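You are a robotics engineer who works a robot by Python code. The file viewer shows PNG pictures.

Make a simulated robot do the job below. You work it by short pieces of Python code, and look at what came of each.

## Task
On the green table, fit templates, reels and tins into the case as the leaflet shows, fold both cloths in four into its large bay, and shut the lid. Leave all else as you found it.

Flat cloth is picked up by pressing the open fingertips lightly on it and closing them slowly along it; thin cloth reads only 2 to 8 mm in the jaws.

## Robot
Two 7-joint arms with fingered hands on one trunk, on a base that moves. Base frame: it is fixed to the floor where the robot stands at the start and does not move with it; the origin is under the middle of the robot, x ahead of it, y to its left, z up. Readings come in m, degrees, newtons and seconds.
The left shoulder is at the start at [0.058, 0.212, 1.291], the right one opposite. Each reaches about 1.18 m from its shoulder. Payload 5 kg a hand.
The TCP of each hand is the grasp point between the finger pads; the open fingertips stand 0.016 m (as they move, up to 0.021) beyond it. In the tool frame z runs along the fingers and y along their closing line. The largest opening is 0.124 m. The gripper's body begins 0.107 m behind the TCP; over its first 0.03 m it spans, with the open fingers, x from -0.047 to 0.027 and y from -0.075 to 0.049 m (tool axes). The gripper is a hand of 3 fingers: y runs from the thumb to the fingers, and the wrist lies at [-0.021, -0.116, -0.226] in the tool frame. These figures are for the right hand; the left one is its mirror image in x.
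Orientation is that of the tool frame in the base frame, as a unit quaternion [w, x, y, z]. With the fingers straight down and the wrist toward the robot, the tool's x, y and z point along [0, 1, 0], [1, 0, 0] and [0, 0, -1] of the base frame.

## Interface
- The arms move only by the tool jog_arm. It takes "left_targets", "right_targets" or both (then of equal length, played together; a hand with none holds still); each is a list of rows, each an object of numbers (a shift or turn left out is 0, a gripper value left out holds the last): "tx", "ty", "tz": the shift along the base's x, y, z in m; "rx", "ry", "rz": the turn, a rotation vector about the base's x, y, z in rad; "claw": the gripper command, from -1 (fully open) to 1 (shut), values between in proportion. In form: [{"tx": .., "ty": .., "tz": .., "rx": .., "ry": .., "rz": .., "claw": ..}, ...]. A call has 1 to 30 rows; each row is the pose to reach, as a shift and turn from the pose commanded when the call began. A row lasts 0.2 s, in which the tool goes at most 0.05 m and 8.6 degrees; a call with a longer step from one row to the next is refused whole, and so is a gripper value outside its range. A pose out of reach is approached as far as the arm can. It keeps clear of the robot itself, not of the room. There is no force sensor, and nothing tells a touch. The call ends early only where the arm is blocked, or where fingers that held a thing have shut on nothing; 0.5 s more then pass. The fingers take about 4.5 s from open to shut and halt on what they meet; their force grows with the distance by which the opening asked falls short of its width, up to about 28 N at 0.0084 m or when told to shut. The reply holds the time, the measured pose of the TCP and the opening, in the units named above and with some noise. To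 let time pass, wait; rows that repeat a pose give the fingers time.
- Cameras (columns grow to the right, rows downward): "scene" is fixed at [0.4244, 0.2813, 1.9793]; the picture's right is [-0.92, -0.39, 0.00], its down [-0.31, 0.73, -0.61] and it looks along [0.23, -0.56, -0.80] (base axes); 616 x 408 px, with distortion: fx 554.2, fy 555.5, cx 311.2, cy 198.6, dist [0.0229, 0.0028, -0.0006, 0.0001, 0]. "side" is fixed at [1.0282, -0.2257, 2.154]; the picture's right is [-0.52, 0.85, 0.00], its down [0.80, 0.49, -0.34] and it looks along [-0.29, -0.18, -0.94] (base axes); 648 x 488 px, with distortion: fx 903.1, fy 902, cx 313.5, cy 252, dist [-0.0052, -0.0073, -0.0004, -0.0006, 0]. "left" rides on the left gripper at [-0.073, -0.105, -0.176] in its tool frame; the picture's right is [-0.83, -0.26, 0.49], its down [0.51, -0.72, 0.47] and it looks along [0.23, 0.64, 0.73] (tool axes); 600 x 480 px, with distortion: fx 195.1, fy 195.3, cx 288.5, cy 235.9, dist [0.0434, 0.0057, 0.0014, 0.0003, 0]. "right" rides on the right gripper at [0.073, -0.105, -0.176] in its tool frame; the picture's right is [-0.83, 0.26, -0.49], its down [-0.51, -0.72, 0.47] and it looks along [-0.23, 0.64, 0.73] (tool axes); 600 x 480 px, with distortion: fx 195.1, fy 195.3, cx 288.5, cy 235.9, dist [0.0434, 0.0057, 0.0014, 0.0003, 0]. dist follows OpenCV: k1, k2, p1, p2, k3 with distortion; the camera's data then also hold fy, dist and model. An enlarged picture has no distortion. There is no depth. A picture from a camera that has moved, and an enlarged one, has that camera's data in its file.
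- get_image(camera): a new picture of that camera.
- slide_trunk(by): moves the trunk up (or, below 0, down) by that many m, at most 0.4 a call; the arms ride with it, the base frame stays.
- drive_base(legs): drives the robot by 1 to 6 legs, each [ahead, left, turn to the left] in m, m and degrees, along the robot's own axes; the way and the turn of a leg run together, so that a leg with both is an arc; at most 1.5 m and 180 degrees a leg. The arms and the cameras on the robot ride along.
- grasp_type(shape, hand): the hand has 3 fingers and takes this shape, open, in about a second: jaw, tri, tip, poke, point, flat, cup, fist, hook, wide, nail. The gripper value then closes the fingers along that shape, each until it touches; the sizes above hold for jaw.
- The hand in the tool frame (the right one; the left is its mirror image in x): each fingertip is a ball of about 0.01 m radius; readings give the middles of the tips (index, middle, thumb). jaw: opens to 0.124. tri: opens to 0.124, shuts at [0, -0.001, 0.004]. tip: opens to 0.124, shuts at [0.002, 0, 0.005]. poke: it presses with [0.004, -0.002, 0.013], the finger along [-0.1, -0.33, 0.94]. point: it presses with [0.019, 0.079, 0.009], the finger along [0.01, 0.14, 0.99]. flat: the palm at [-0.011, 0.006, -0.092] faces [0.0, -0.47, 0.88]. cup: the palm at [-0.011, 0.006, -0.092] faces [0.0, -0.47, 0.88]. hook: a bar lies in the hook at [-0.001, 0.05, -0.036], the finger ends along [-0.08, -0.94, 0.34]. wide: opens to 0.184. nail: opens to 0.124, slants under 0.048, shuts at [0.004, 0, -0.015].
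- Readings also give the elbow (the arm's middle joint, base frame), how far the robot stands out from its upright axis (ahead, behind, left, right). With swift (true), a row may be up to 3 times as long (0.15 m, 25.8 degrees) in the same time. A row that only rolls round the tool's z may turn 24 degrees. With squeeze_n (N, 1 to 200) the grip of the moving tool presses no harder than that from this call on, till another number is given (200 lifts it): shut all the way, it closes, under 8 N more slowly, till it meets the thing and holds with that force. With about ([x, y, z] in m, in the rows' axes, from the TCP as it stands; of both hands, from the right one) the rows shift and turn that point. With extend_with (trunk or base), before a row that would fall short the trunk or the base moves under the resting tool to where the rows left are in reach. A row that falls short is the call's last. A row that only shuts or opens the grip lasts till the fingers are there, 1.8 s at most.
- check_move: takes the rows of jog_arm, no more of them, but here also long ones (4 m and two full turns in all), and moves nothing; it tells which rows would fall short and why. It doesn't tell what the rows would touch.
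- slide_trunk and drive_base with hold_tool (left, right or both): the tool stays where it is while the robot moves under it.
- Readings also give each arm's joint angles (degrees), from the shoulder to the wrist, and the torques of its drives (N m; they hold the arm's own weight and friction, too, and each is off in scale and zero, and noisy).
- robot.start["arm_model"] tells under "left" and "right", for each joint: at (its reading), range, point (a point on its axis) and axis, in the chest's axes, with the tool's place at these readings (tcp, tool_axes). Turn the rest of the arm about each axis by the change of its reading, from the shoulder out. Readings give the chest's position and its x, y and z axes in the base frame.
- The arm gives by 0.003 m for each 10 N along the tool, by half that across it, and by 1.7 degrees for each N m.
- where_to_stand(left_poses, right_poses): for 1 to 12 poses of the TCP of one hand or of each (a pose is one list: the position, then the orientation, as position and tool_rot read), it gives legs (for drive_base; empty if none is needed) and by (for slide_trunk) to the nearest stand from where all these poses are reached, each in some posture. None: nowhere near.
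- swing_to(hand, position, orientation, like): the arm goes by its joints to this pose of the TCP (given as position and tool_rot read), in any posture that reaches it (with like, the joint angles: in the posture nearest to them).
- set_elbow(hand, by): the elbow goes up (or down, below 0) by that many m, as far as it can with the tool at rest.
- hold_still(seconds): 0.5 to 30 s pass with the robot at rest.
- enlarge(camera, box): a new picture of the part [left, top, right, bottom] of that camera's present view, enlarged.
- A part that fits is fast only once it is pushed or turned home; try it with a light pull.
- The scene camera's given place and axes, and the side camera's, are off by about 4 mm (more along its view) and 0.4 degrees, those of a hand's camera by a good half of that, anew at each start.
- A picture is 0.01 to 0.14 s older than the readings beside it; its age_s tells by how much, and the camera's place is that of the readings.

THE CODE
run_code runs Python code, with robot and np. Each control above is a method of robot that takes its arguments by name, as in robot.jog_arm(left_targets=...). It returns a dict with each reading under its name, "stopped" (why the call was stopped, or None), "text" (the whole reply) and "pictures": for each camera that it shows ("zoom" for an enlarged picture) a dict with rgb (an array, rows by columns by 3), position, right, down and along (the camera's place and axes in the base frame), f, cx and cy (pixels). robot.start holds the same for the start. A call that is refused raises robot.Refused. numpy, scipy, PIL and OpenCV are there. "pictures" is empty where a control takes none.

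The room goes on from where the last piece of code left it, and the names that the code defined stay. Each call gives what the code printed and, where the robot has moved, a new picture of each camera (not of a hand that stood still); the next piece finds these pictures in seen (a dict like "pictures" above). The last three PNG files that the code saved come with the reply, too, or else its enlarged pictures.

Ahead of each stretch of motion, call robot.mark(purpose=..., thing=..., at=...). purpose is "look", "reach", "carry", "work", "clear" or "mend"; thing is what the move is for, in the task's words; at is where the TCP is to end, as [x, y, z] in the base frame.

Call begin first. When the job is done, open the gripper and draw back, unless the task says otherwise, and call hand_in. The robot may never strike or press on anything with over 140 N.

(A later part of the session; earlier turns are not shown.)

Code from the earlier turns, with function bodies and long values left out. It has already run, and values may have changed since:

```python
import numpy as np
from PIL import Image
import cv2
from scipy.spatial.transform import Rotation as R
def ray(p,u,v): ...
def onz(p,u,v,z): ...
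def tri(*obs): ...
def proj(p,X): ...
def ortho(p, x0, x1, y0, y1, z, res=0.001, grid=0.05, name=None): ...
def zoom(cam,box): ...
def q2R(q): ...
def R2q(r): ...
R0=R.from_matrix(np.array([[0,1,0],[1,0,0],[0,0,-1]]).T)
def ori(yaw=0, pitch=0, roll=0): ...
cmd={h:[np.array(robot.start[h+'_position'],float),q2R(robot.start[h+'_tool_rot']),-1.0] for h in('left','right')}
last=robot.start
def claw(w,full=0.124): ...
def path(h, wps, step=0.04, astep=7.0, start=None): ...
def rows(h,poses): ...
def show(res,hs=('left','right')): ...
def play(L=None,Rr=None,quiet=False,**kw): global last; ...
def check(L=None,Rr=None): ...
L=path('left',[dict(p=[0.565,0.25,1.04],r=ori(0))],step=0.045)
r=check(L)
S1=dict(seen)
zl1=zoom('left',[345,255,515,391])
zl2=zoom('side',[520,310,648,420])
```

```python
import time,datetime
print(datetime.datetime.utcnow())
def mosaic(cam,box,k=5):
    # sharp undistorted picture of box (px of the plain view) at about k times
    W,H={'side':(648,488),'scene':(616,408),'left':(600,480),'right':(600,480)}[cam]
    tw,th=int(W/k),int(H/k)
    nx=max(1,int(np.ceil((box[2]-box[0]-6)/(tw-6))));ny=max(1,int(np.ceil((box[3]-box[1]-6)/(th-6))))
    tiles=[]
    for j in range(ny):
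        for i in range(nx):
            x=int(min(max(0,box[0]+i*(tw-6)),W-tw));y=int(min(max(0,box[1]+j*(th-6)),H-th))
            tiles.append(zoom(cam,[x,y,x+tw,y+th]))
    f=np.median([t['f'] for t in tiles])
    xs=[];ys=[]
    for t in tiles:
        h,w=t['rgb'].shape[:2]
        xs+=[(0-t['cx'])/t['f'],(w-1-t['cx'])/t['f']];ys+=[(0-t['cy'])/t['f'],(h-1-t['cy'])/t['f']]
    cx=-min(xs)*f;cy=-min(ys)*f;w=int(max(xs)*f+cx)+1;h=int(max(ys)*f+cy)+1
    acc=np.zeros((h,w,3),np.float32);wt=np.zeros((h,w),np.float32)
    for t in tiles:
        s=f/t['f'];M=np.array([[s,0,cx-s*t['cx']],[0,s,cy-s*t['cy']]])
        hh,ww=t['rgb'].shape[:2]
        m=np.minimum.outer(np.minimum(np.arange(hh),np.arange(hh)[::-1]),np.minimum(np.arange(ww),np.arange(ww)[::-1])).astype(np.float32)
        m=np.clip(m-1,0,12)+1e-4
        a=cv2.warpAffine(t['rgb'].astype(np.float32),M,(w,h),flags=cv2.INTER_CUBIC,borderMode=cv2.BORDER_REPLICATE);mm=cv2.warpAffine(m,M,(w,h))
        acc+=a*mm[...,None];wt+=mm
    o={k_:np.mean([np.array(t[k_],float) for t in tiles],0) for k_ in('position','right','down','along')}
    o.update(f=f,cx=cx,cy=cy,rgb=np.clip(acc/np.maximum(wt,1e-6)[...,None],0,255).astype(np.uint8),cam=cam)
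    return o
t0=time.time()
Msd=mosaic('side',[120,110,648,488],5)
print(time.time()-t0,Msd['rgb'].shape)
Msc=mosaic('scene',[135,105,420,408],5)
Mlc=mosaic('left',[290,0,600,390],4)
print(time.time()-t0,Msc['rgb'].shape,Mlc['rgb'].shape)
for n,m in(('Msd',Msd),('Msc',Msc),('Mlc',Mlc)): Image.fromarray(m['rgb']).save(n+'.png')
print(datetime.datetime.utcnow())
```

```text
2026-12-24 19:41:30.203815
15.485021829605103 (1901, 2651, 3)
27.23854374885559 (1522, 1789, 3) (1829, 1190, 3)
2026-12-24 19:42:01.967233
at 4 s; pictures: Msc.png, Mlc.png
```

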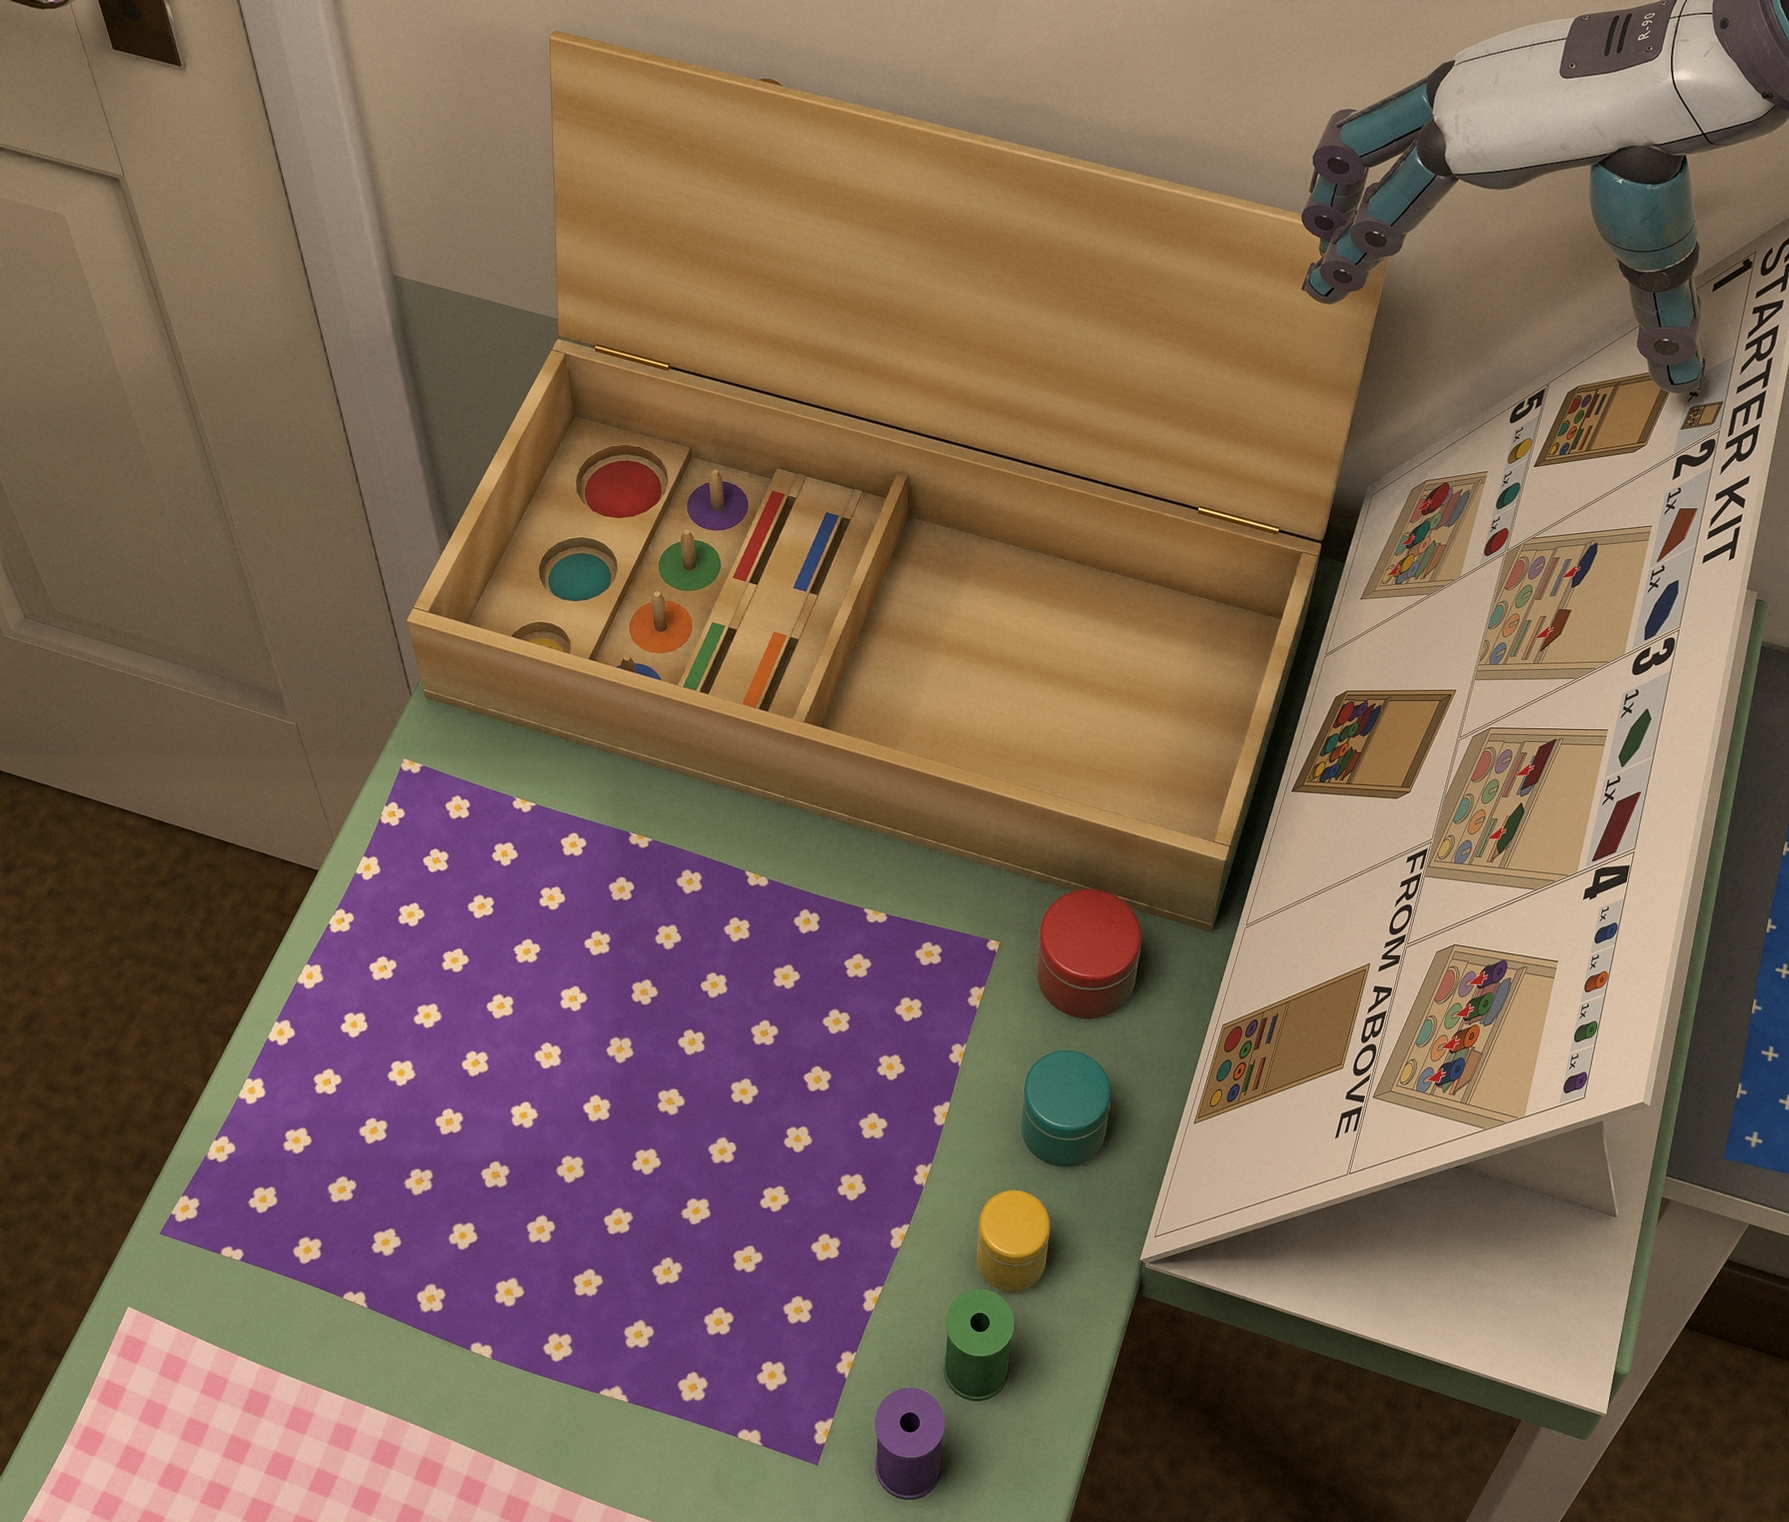

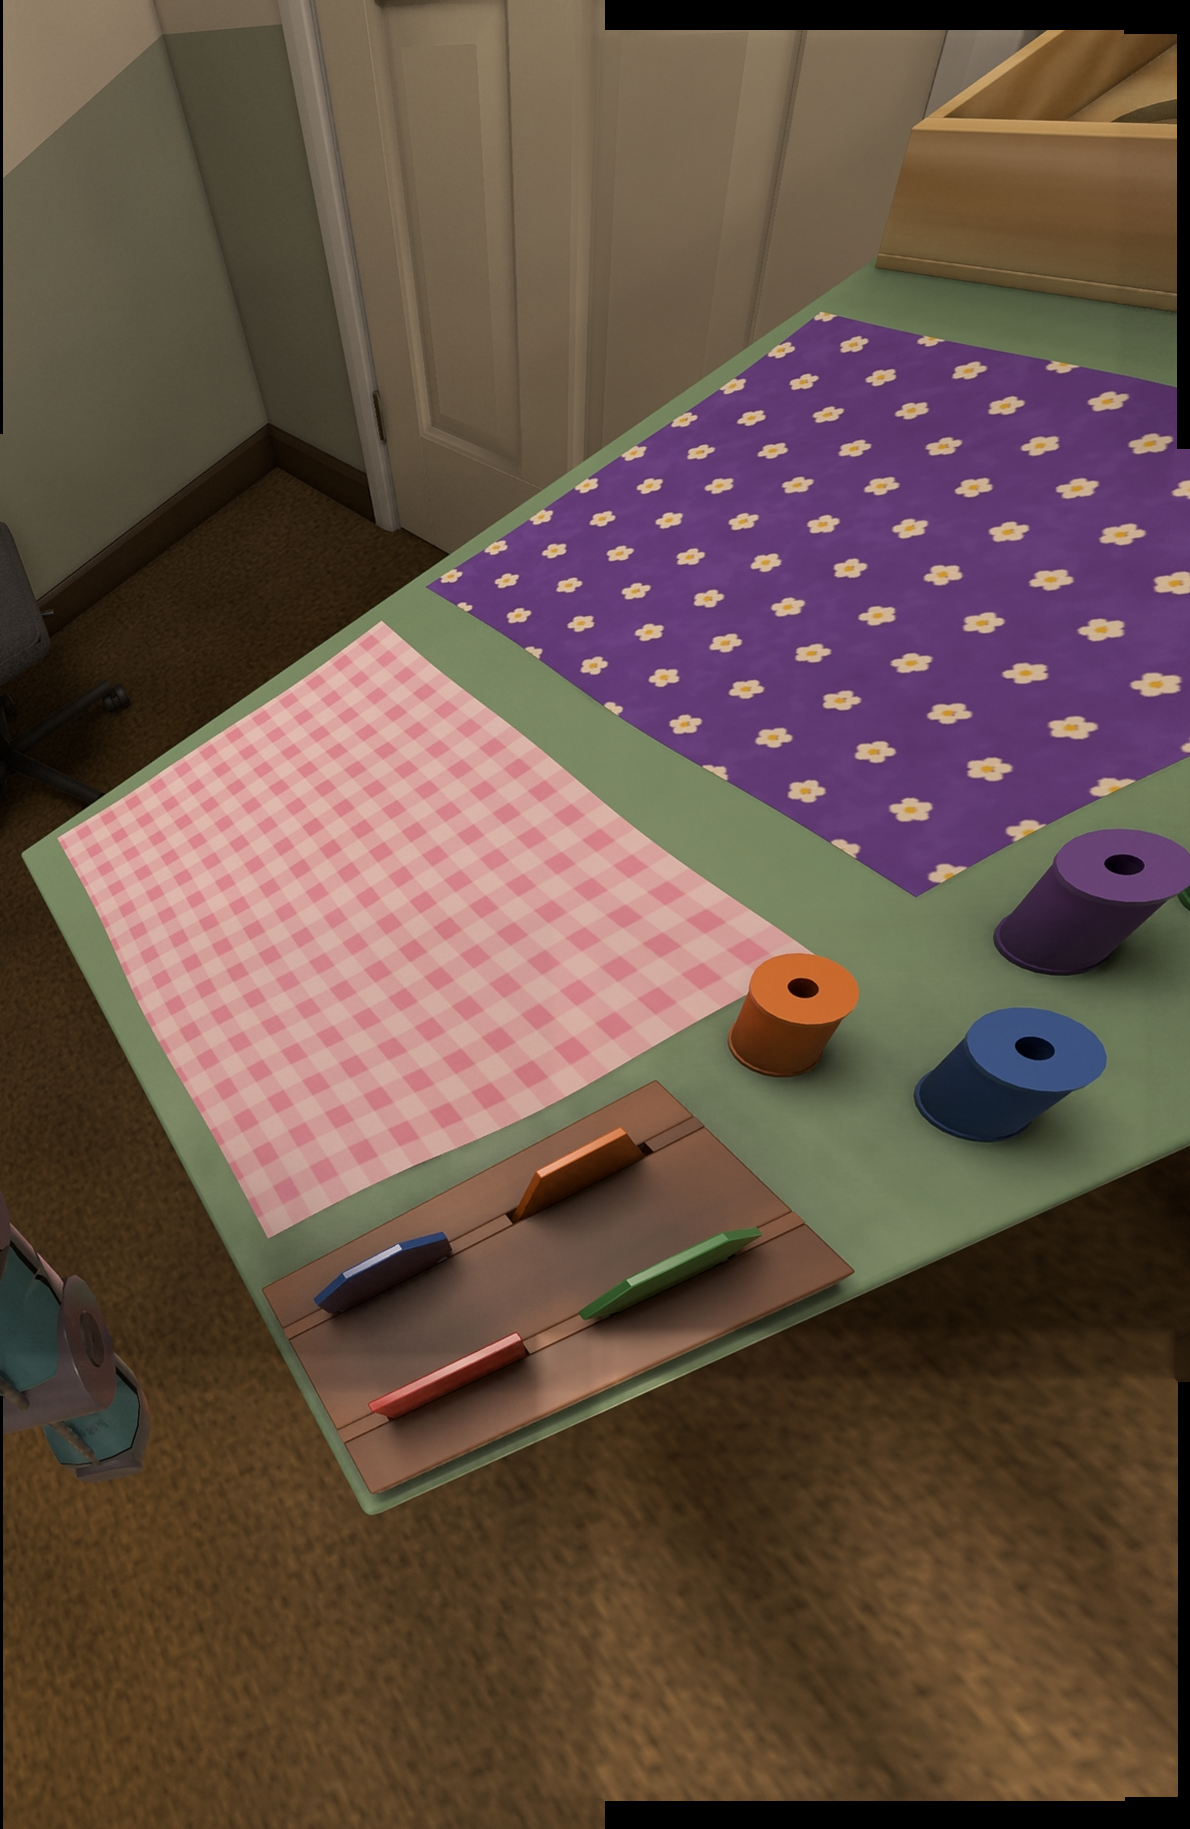

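```python
Mrc=mosaic('right',[0,110,300,300],5)
Image.fromarray(Mrc['rgb']).save('Mrc.png')
def crop(m,box,name=None,s=1,grid=0):
    x0,y0,x1,y1=[int(v) for v in box]
    x0=max(x0,0);y0=max(y0,0)
    im=np.ascontiguousarray(m['rgb'][y0:y1,x0:x1])
    if s!=1: im=cv2.resize(im,None,fx=s,fy=s,interpolation=cv2.INTER_CUBIC)
    o=dict(m);o.update(rgb=im,f=m['f']*s,cx=(m['cx']-x0+0.5)*s-0.5,cy=(m['cy']-y0+0.5)*s-0.5)
    if 'fy' in o: o['fy']=m['fy']*s
    if name: Image.fromarray(im).save(name)
    return o
Csd=crop(Msd,[0,850,1250,1901],'Csd.png')
zz=mosaic('side',[290,20,630,290],4);Image.fromarray(zz['rgb']).save('leaf.png')
```

```text
at 4 s; pictures: Mrc.png, Csd.png, leaf.png
```

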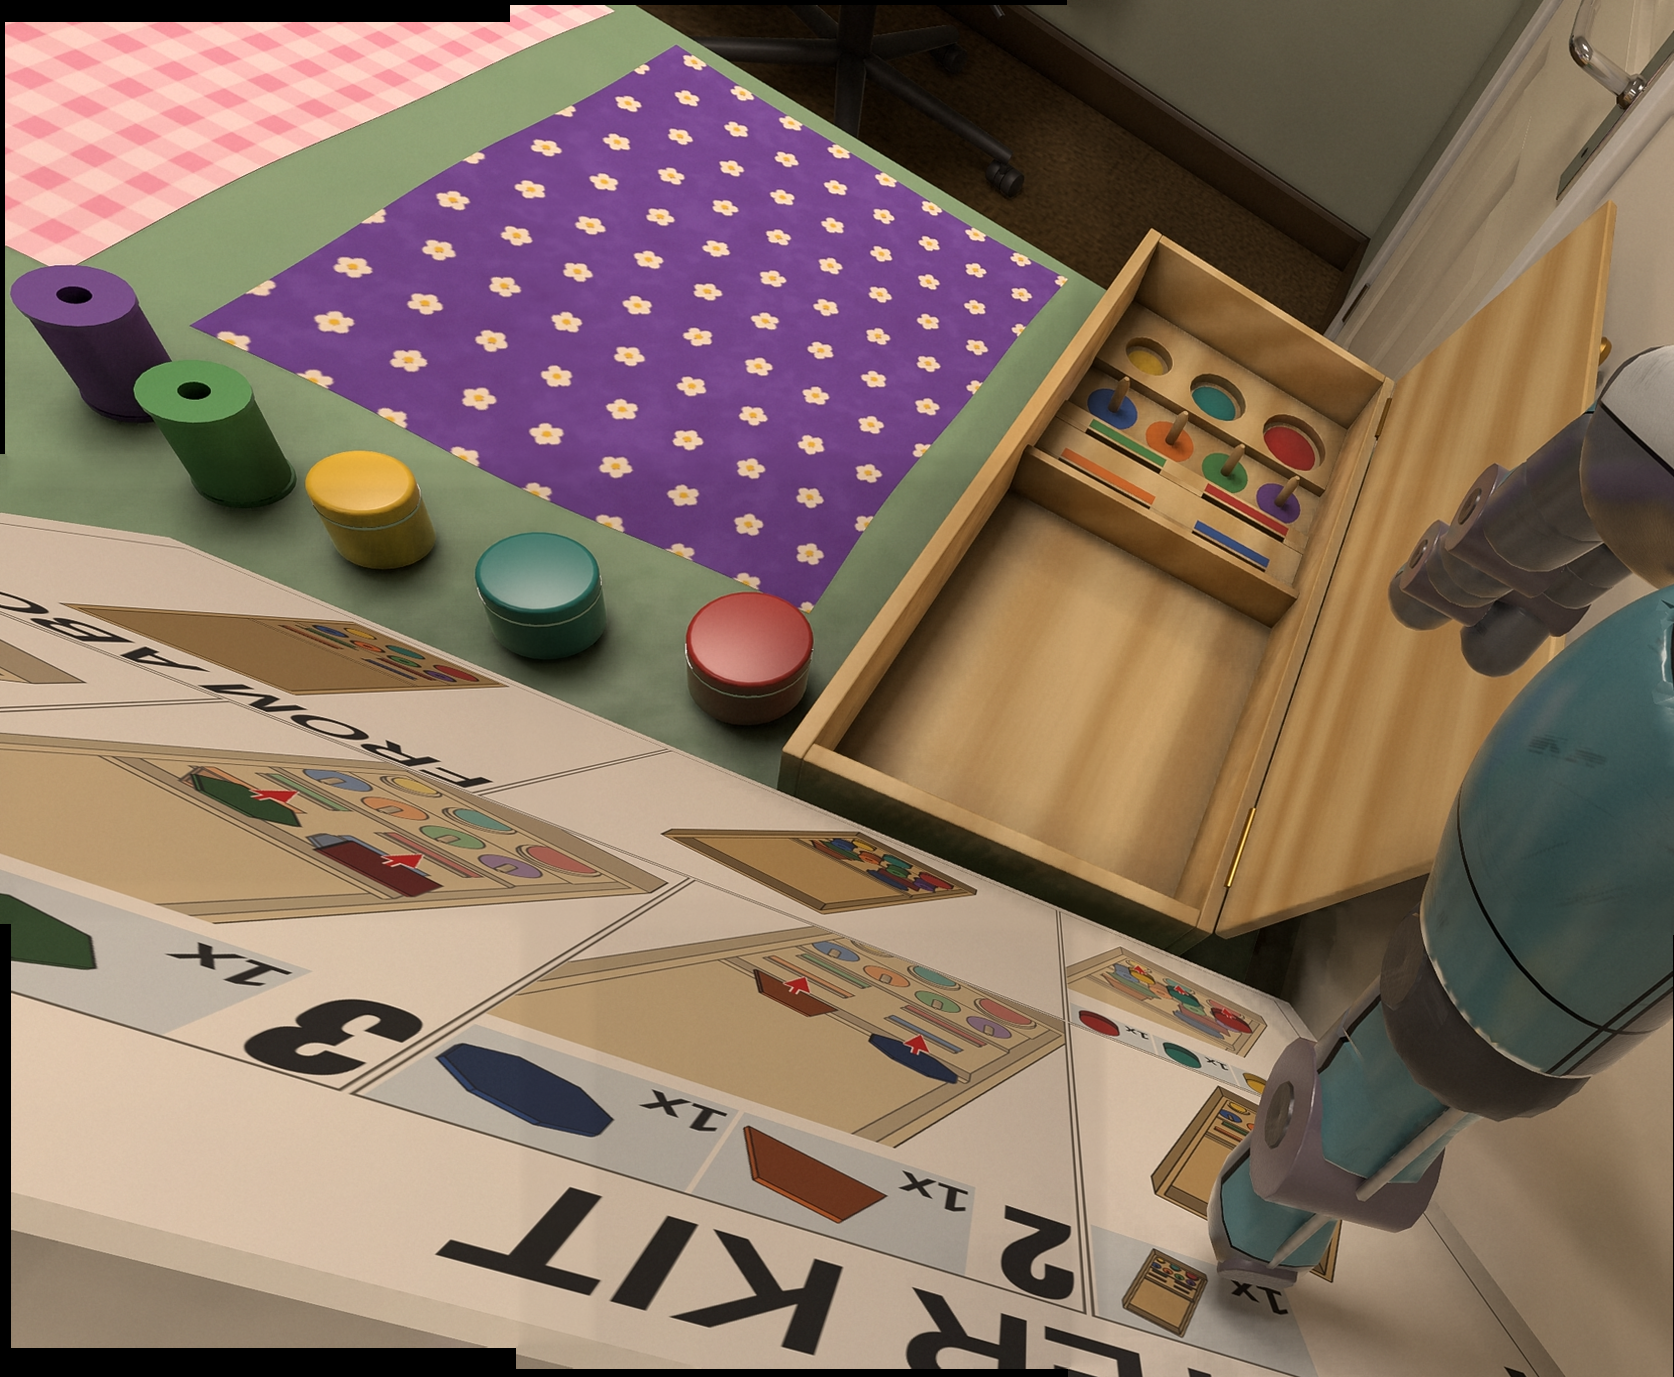

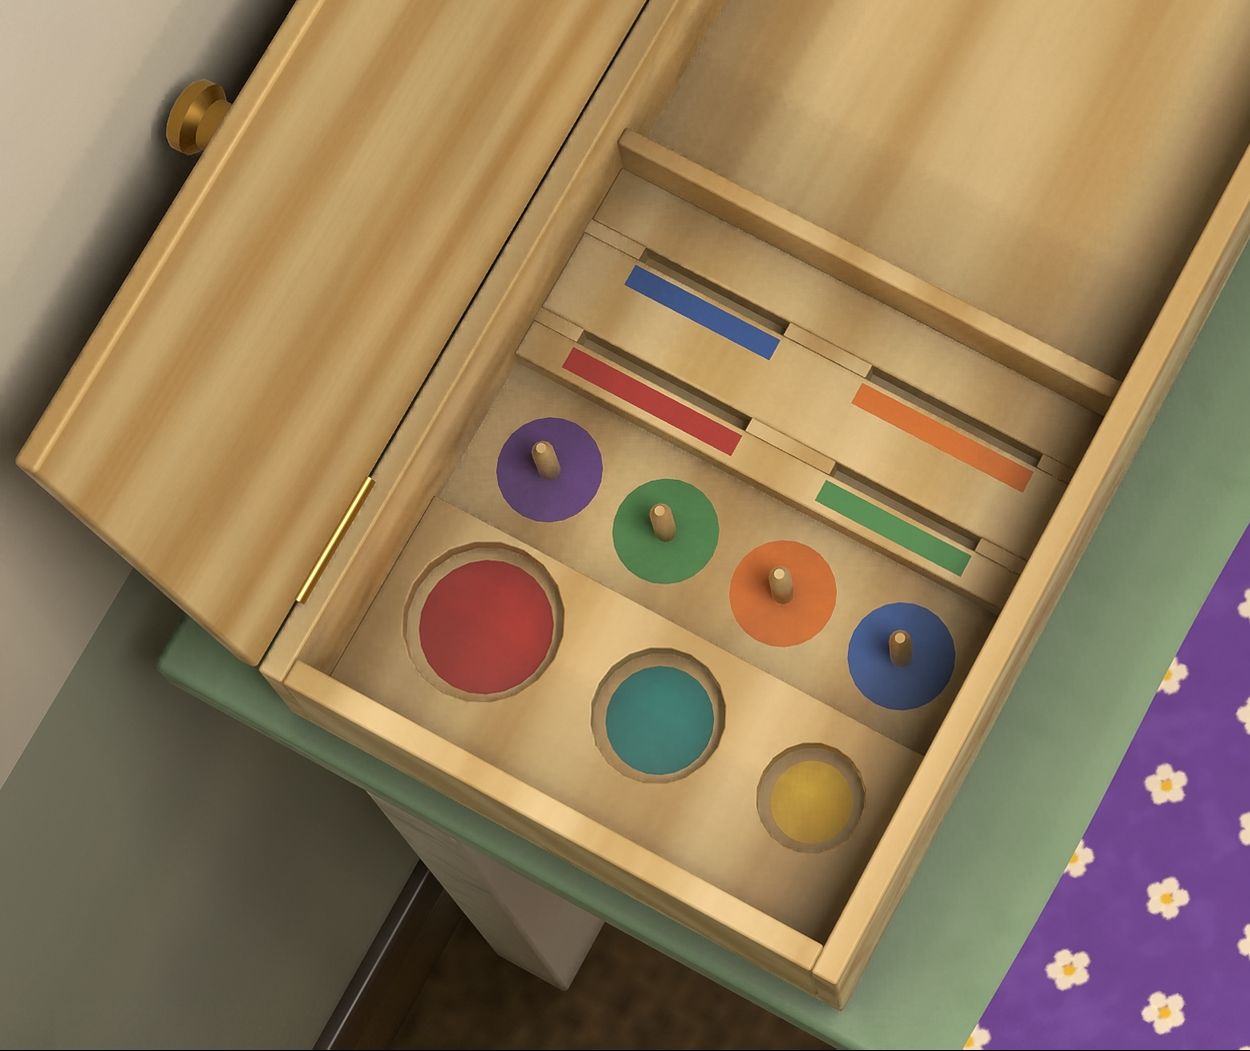

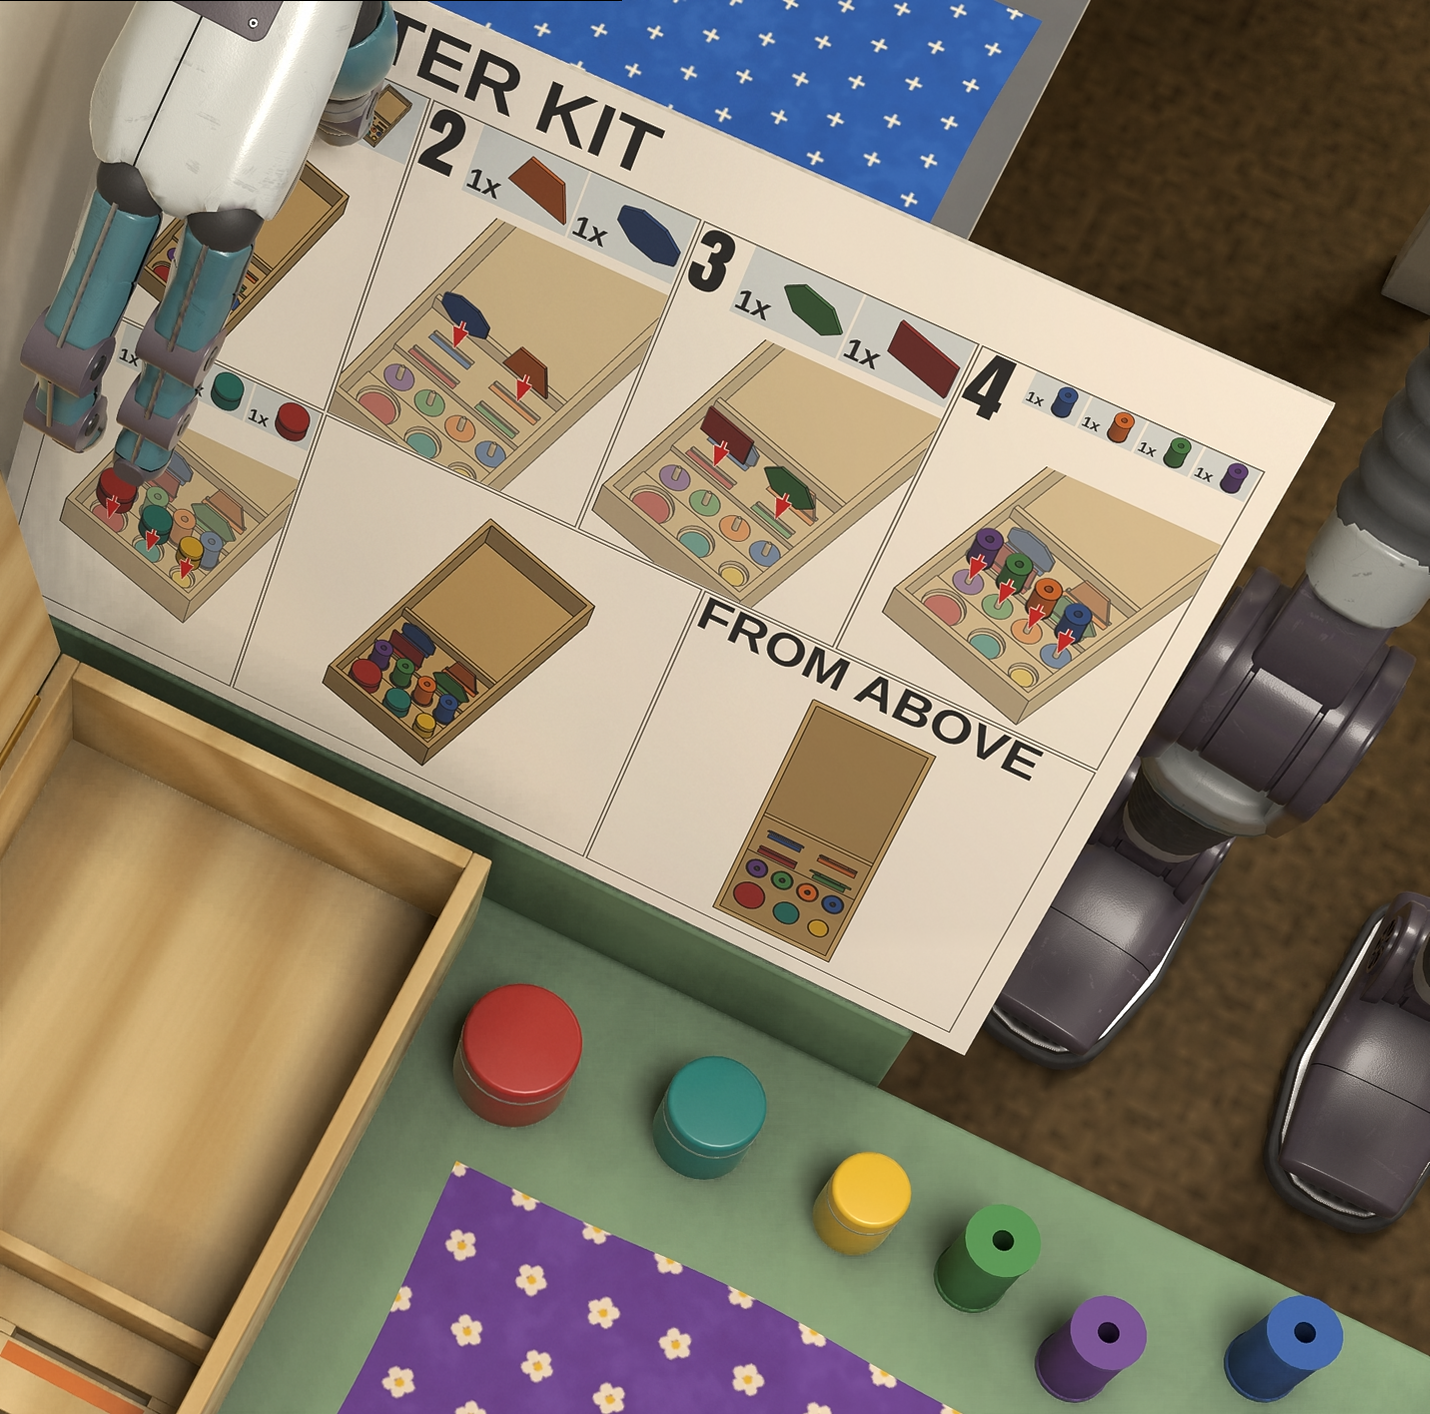

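```python
from scipy import ndimage as ndi
from scipy.optimize import least_squares
def flowers(m):
    im=m['rgb'].astype(np.float32);hsv=cv2.cvtColor(m['rgb'],cv2.COLOR_RGB2HSV)
    pur=(hsv[...,0]>125)&(hsv[...,0]<160)&(hsv[...,1]>70)
    pur=ndi.binary_opening(pur,iterations=1)
    holes=ndi.binary_fill_holes(pur)&~pur
    lab,n=ndi.label(holes);out=[]
    for i,sl in enumerate(ndi.find_objects(lab)):
        k=(lab[sl]==i+1)
        if k.sum()<25 or k.sum()>20000: continue
        if im[sl][k][:,0].mean()<130: continue
        y0,y1,x0,x1=max(sl[0].start-3,0),sl[0].stop+3,max(sl[1].start-3,0),sl[1].stop+3
        kk=ndi.binary_dilation(lab[y0:y1,x0:x1]==i+1,iterations=2)
        r=im[y0:y1,x0:x1,0];lo=np.median(r[~kk]);hi=np.percentile(r[kk],80)
        w=np.clip((r-lo)/(hi-lo)*1.4-0.2,0,1)*kk
        cy,cx=ndi.center_of_mass(w);out.append((cx+x0,cy+y0))
    return np.array(out)
cams={'sd':Msd,'sc':Msc,'lc':Mlc,'rc':Mrc}
FL={k:flowers(m) for k,m in cams.items()}
G={k:np.array([onz(cams[k],u,v,0.8)[:2] for u,v in FL[k]]) for k in cams}
print({k:len(v) for k,v in FL.items()})
# corner of the purple cloth near the reels as a first offset
cn={'sc':(820,1464),'lc':(917,896),'rc':(191,326)}
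for k in cn: print(k,onz(cams[k],*cn[k],0.8))
print(onz(zl2,232,338,0.8))
for k in cams:
    d=G[k][:,None]-G['sc'][None];i=np.linalg.norm(d,axis=2).argmin(1);dd=d[np.arange(len(i)),i]
    print(k,np.median(dd,0),dd.std(0))
```

```text
{'sd': 58, 'sc': 72, 'lc': 63, 'rc': 72}
sc [ 0.5938 -0.0547  0.8   ]
lc [ 0.5853 -0.0612  0.8   ]
rc [ 0.5994 -0.0506  0.8   ]
[ 0.5985 -0.0569  0.8   ]
sd [ 0.0023 -0.0031] [0.0004 0.0003]
sc [0. 0.] [0. 0.]
lc [-0.012  -0.0067] [0.0011 0.0005]
rc [0.0041 0.002 ] [0.0014 0.0009]
at 4 s; pictures: none, as the robot has not moved
```

```python
def adj(m,dp,dr):
    o=dict(m);Q=R.from_rotvec(dr);o['position']=np.array(m['position'])+dp
    A=np.array([m['right'],m['down'],m['along']],float)
    U,_,Vt=np.linalg.svd(A);A=U@Vt
    for k,a in zip(('right','down','along'),A): o[k]=Q.apply(a)
    return o
off={'sd':(0.0023,-0.0031),'sc':(0,0),'lc':(-0.012,-0.0067),'rc':(0.0041,0.002)}
tracks=[]
for j,g in enumerate(G['sc']):
    t={}
    for k in cams:
        d=np.linalg.norm(G[k]-np.array(off[k])-g,axis=1)
        if d.min()<0.006: t[k]=FL[k][d.argmin()]
    if len(t)>=2: tracks.append(t)
nF=len(tracks)
def sdC(u,v): return (u,v+850)
def sdL(u,v): 
    x=(u-zz['cx'])/zz['f'];y=(v-zz['cy'])/zz['f'];return (x*Msd['f']+Msd['cx'],y*Msd['f']+Msd['cy'])
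def col_centroid(m,uv,rad,tol=35):
    u,v=int(uv[0]),int(uv[1]);x0,y0=max(u-rad,0),max(v-rad,0)
    im=cv2.GaussianBlur(m['rgb'][y0:v+rad,x0:u+rad].astype(np.float32),(0,0),0.8)
    c=im[v-y0,u-x0];k=np.linalg.norm(im-c,axis=2)<tol;lab,n=ndi.label(k);k=ndi.binary_fill_holes(lab==lab[v-y0,u-x0])
    cy,cx=ndi.center_of_mass(k);return (cx+x0,cy+y0)
man={
 'hole_green':{'sd':sdL(1003,1240),'sc':(980,1322),'rc':(194,390)},
 'hole_purple':{'sd':sdL(1108.5,1332),'sc':(909.5,1422),'rc':(74,295),'lc':(1124,864)},
 'hole_blue':{'sd':sdL(1305,1332),'lc':(1034,1048)},
 'hole_orange':{'sd':tuple(proj(Msd,onz(zl2,527,353,0.85))[0]),'lc':(803,988)},
 'c_far_left':{'sd':sdC(836,985),'sc':(407,619),'rc':(1153,229),'lc':(913,127)},
 'c_near_left':{'sd':sdL(491,860),'sc':(1226,860),'rc':(783,747)},
 'lid_far_top':{'sd':sdC(38,472),'sc':(551,39),'rc':(1606,202)},
 'blue1':{'sd':sdC(635,265),'sc':(837,516),'rc':(1266,568)},
 'blue2':{'sd':sdC(770,360),'sc':(793,587),'rc':(1199,520)},
 'red1':{'sd':sdC(572,347),'sc':(785,494),'rc':(1284,539)},
 'red2':{'sd':sdC(731,455),'sc':(733,578),'rc':(1208,483)},
 'pin_purple':{'sd':sdC(541,447),'sc':(715,472),'rc':(1294,479)},
 'pin_green':{'sd':sdC(659,510),'sc':(686,534),'rc':(1239,446)},
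 'pin_orange':{'sd':sdC(779,573),'sc':(658,594),'rc':(1183,413)},
 'pin_blue':{'sd':sdC(900,637),'rc':(1126,379)},
 'hinge_far_a':{'sd':sdC(301,601),'sc':(596,348),'rc':(1389,398)},
 'hinge_far_b':{'sd':sdC(372,480),'sc':(669,367),'rc':(1378,438)},
 'leaf_corner':{'sd':sdL(965,1055),'sc':(1141,1258)},
 'leaf_top':{'sd':sdL(1335,403),'sc':(1644,1103)},
}
names=list(man);tracks+= [{k:np.array(v,float) for k,v in man[n].items()} for n in names]
ks=list(cams)
X0=np.array([tri(*[(cams[k],*t[k]) for k in t])[0] for t in tracks])
pri={'sd':(0.004,0.4),'sc':(0.004,0.4),'lc':(0.004,0.45),'rc':(0.004,0.45)}
def unpack(x):
    C={k:adj(cams[k],x[6*i:6*i+3],x[6*i+3:6*i+6]) for i,k in enumerate(ks)}
    return C,x[24:-1].reshape(-1,3),x[-1]
idx={k:[j for j,t in enumerate(tracks) if k in t] for k in ks}
obs={k:np.array([tracks[j][k] for j in idx[k]]) for k in ks}
sig={k:np.array([0.5 if j<nF else 1.5 for j in idx[k]])[:,None] for k in ks}
def resid(x):
    C,X,zt=unpack(x);r=[]
    for i,k in enumerate(ks):
        r.append(((proj(C[k],X[idx[k]])-obs[k])/sig[k]).ravel())
        r.append(x[6*i:6*i+3]/pri[k][0]);r.append(x[6*i+3:6*i+6]/np.radians(pri[k][1]))
    r.append((X[:nF,2]-zt)/0.0003)
    return np.concatenate(r)
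x0=np.concatenate([np.zeros(24),X0.ravel(),[0.8]])
sol=least_squares(resid,x0,loss='soft_l1',x_scale=0.001)
C,X,zt=unpack(sol.x)
for i,k in enumerate(ks):
    e=proj(C[k],X[idx[k]])-obs[k]
    print(k,sol.x[6*i:6*i+3],np.degrees(sol.x[6*i+3:6*i+6]),'rms fl',e[np.array(idx[k])<nF].std(0),'man',e[np.array(idx[k])>=nF].std(0))
print('cloth z',zt,X[:nF,2].std())
PT={n:X[nF+i] for i,n in enumerate(names)}
for n in names: print(n,PT[n],[ (k,(proj(C[k],PT[n])[0]-np.array(man[n][k])).round(1).tolist()) for k in man[n]])
FX=X[:nF].copy()
```

```text
sd [-0.0005  0.0011  0.0005] [-0.0565  0.1883 -0.0079] rms fl [0.0298 0.0595] man [0.4797 0.6431]
sc [-0.     -0.0033 -0.0007] [ 0.0794  0.0569 -0.2781] rms fl [0.0385 0.0562] man [0.7947 0.7242]
lc [0.0025 0.0044 0.0004] [ 0.1284 -0.391   0.1583] rms fl [0.0347 0.0471] man [0.4012 0.0669]
rc [-0.0017 -0.0015 -0.0002] [-0.5007  0.2916  0.2705] rms fl [0.0274 0.041 ] man [1.3009 0.6066]
cloth z 0.7981731481764134 3.799313217853504e-05
hole_green [ 0.5456 -0.1203  0.8522] [('sd', [-0.2, -0.2]), ('sc', [-0.6, -0.1]), ('rc', [-0.3, 0.2])]
hole_purple [ 0.5568 -0.0712  0.852 ] [('sd', [-0.3, 0.1]), ('sc', [-0.2, 0.0]), ('rc', [-0.2, -0.1]), ('lc', [0.1, 0.2])]
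hole_blue [ 0.5188 -0.0091  0.8522] [('sd', [0.0, 0.2]), ('lc', [0.1, 0.0])]
hole_orange [0.5634 0.0219 0.8522] [('sd', [0.1, 0.2]), ('lc', [0.2, 0.0])]
c_far_left [ 0.924  -0.3311  0.867 ] [('sd', [-1.2, -1.8]), ('sc', [-0.5, 0.4]), ('rc', [-1.6, -1.1]), ('lc', [-0.8, 0.2])]
c_near_left [ 0.5189 -0.3565  0.868 ] [('sd', [0.3, 0.0]), ('sc', [-1.6, -1.5]), ('rc', [-0.6, 1.1])]
lid_far_top [ 0.937  -0.5501  1.0498] [('sd', [-0.1, -0.4]), ('sc', [-0.7, 1.3]), ('rc', [0.8, -0.1])]
blue1 [ 0.7708 -0.5007  0.8175] [('sd', [-0.1, 0.5]), ('sc', [1.2, -0.3]), ('rc', [-0.3, -0.3])]
blue2 [ 0.7743 -0.4499  0.8183] [('sd', [-0.8, -0.6]), ('sc', [-0.4, 0.2]), ('rc', [-2.0, -0.5])]
red1 [ 0.8019 -0.5035  0.816 ] [('sd', [-0.3, -0.1]), ('sc', [0.4, 1.1]), ('rc', [0.6, -0.7])]
red2 [ 0.8051 -0.4441  0.8179] [('sd', [-0.1, -0.1]), ('sc', [-0.3, -0.5]), ('rc', [-0.9, 0.2])]
pin_purple [ 0.8352 -0.4907  0.8339] [('sd', [0.1, 0.1]), ('sc', [0.3, 0.8]), ('rc', [2.2, -0.2])]
pin_green [ 0.8328 -0.4503  0.8336] [('sd', [1.0, 0.8]), ('sc', [0.5, -0.7]), ('rc', [2.0, 0.9])]
pin_orange [ 0.8301 -0.4102  0.8344] [('sd', [0.5, -0.0]), ('sc', [-0.4, 0.2]), ('rc', [1.7, 0.4])]
pin_blue [ 0.8276 -0.37    0.8345] [('sd', [0.0, 0.0]), ('rc', [0.0, 0.0])]
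hinge_far_a [ 0.9135 -0.5175  0.8691] [('sd', [-0.0, -0.1]), ('sc', [-0.2, -0.4]), ('rc', [-0.6, 0.2])]
hinge_far_b [ 0.8736 -0.5206  0.8677] [('sd', [-0.9, -1.0]), ('sc', [-0.6, 0.8]), ('rc', [-2.2, -1.0])]
leaf_corner [ 0.4928 -0.166   0.8648] [('sd', [-0.2, -1.1]), ('sc', [-1.6, 0.6])]
leaf_top [ 0.3409 -0.1756  1.1255] [('sd', [0.2, 1.1]), ('sc', [1.3, -0.6])]
at 4 s; pictures: none, as the robot has not moved
```

```python
def cal(m,cam=None):
    cam=cam or m.get('cam');k={'side':'sd','scene':'sc'}[cam];o=dict(m)
    for a in('position','right','down','along'): o[a]=C[k][a]
    return o
ZT=0.797
# case frame from the pins and long wall
ang=np.arctan2(*(PT['c_far_left']-PT['c_near_left'])[[1,0]]);print(np.degrees(ang),np.degrees(np.arctan2(-(PT['pin_blue']-PT['pin_purple'])[0],(PT['pin_blue']-PT['pin_purple'])[1])))
CA=np.radians(3.6);U=np.array([np.cos(CA),np.sin(CA),0]);V=np.array([-np.sin(CA),np.cos(CA),0]);Z=np.array([0,0,1.])
def w2c(p): p=np.array(p,float);return np.stack([p@U,p@V,p@Z],-1)
def c2w(u,v,z): return u*U+v*V+z*Z
def orthoc(p,u0,u1,v0,v1,z,res=0.0002,grid=0.01,name=None):
    o=dict(p)
    for a in('position','right','down','along'): o[a]=w2c(p[a])
    return ortho(o,u0,u1,v0,v1,z,res,grid,name)
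for n in PT: print(n,w2c(PT[n]))
orthoc(C['sd'],0.69,0.91,-0.60,-0.37,0.8178,name='o1.png');
orthoc(C['sc'],0.69,0.91,-0.60,-0.37,0.8178,name='o2.png');
orthoc(C['sd'],0.47,0.93,-0.62,-0.35,0.8675,res=0.0004,grid=0.02,name='o3.png');
```

```text
3.5884275019389356 3.5969863308315118
hole_green [ 0.537  -0.1544  0.8522]
hole_purple [ 0.5512 -0.106   0.852 ]
hole_blue [ 0.5172 -0.0416  0.8522]
hole_orange [ 0.5636 -0.0135  0.8522]
c_far_left [ 0.9014 -0.3884  0.867 ]
c_near_left [ 0.4955 -0.3883  0.868 ]
lid_far_top [ 0.9007 -0.6079  1.0498]
blue1 [ 0.7379 -0.5481  0.8175]
blue2 [ 0.7446 -0.4976  0.8183]
red1 [ 0.7687 -0.5528  0.816 ]
red2 [ 0.7756 -0.4937  0.8179]
pin_purple [ 0.8028 -0.5422  0.8339]
pin_green [ 0.8029 -0.5017  0.8336]
pin_orange [ 0.8027 -0.4615  0.8344]
pin_blue [ 0.8028 -0.4213  0.8345]
hinge_far_a [ 0.8792 -0.5738  0.8691]
hinge_far_b [ 0.8392 -0.5744  0.8677]
leaf_corner [ 0.4814 -0.1966  0.8648]
leaf_top [ 0.3292 -0.1967  1.1255]
at 4 s; pictures: o1.png, o2.png, o3.png
```

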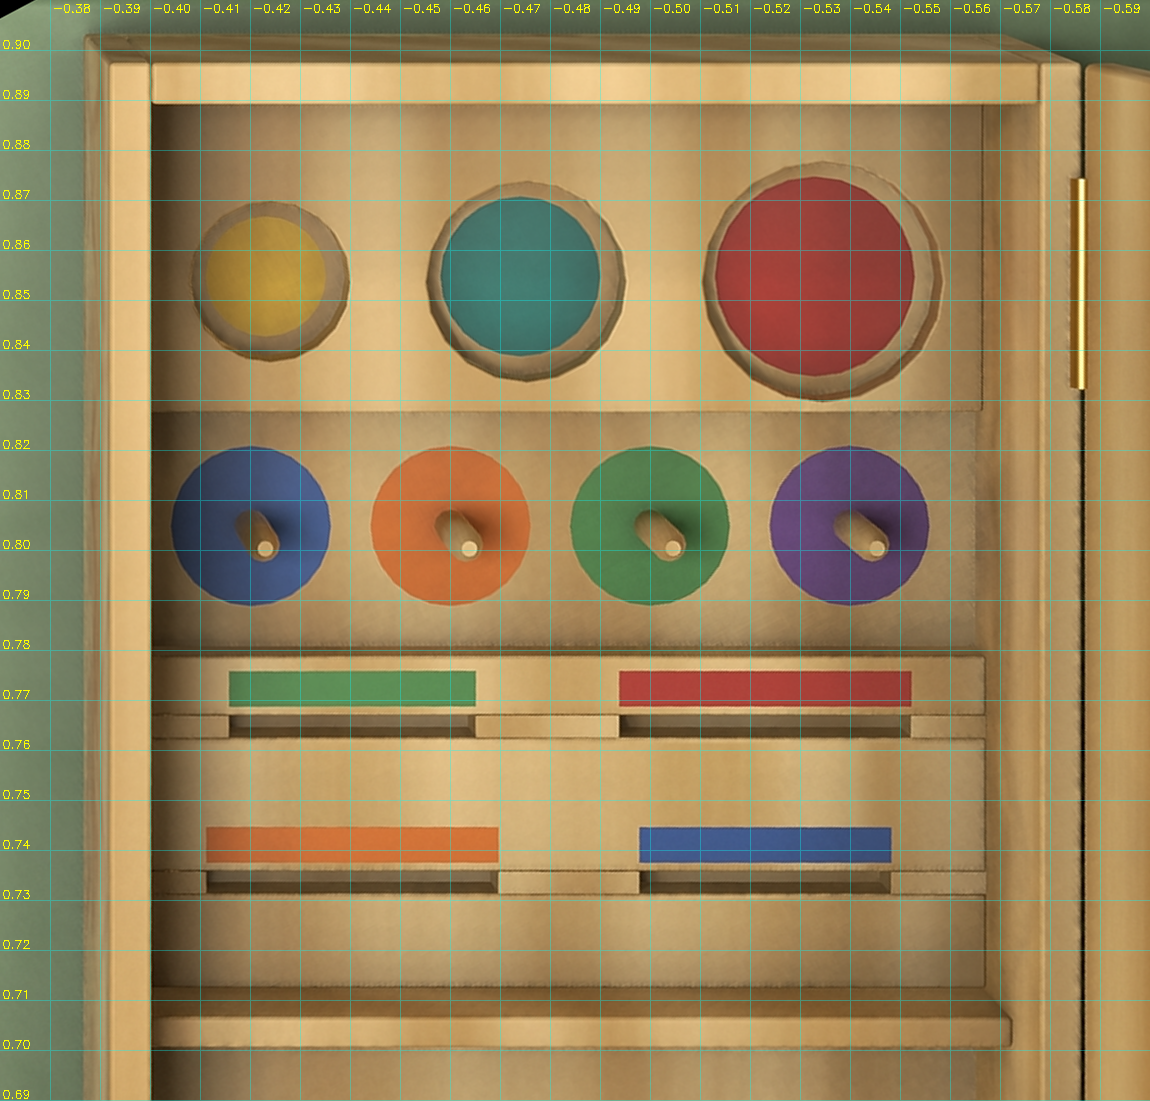

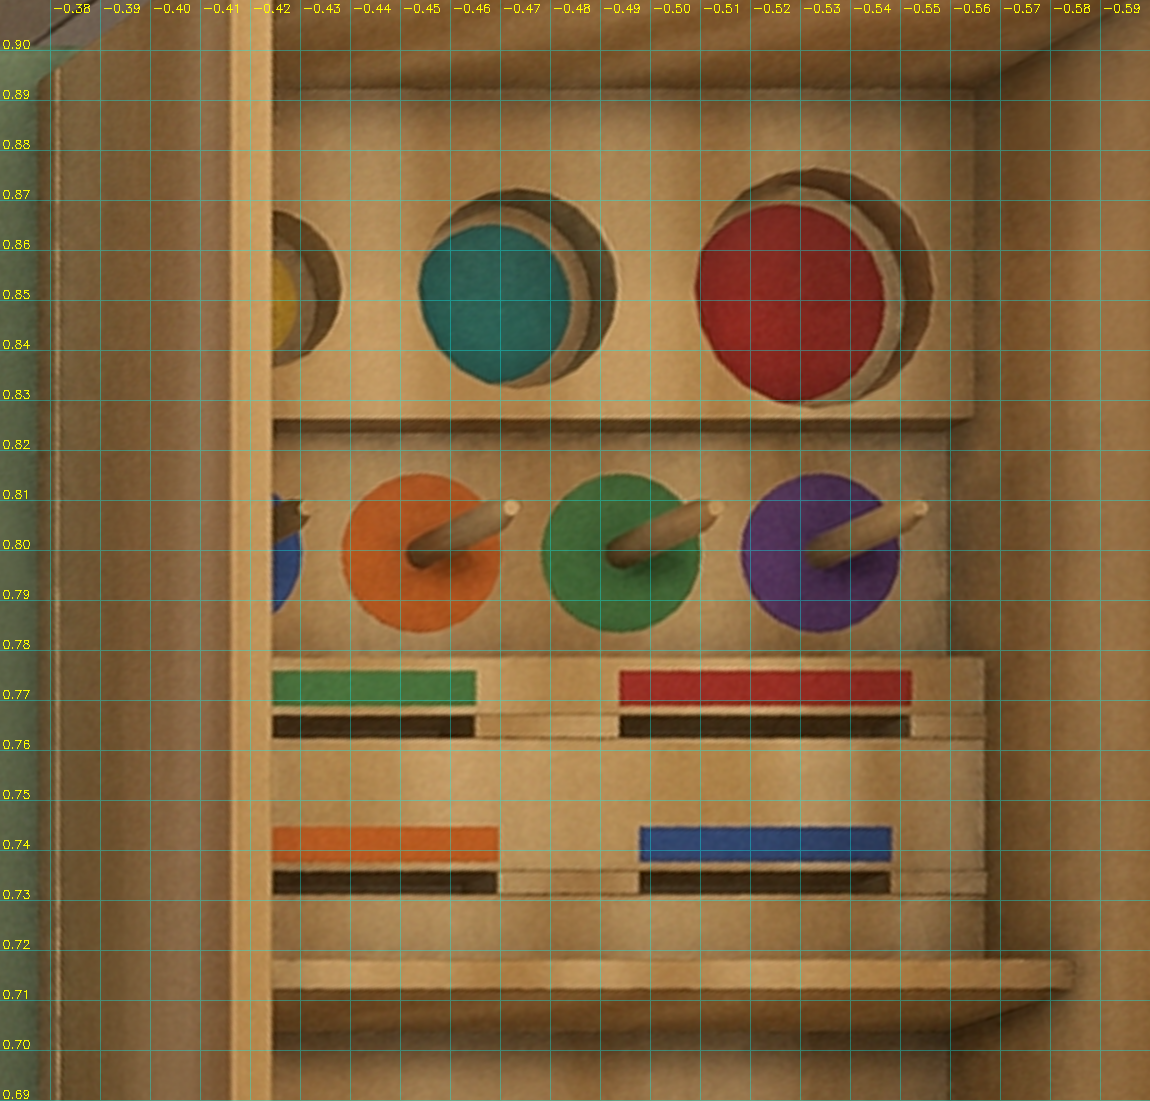

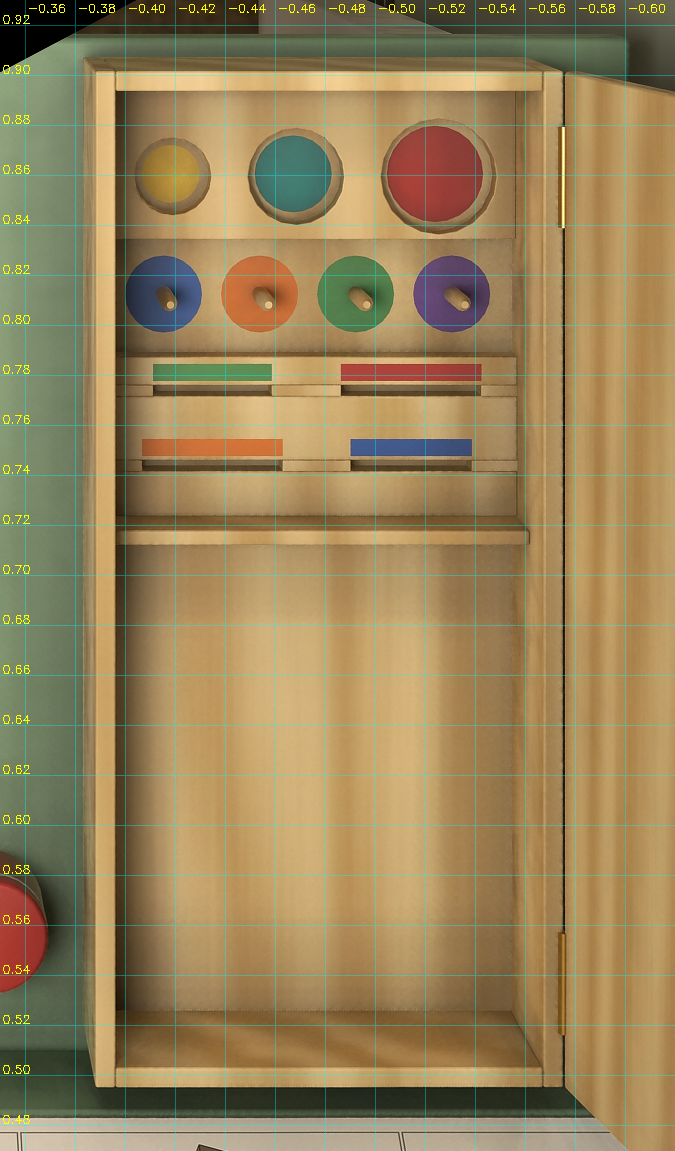

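```python
SLOT={'orange':(0.7335,-0.4404,0.0584),'blue':(0.7335,-0.5231,0.0502),'green':(0.7647,-0.4405,0.0494),'red':(0.7647,-0.523,0.0584)}
def call(m):
    o=dict(m)
    for a in('position','right','down','along'): o[a]=C['lc'][a]
    return o
zr=call(mosaic('left',[350,268,510,380],6))
zr=crop(zr,[0,0,5000,5000],'a.png',s=1.3)
print(zr['rgb'].shape)
zs=cal(zoom('side',[590,375,648,435]),'side');Image.fromarray(zs['rgb']).save('b.png')
orthoc(zr,0.47,0.60,0.01,0.25,0.8115,name='o1.png');
```

```text
(1196, 1476, 3)
at 4 s; pictures: a.png, b.png, o1.png
```

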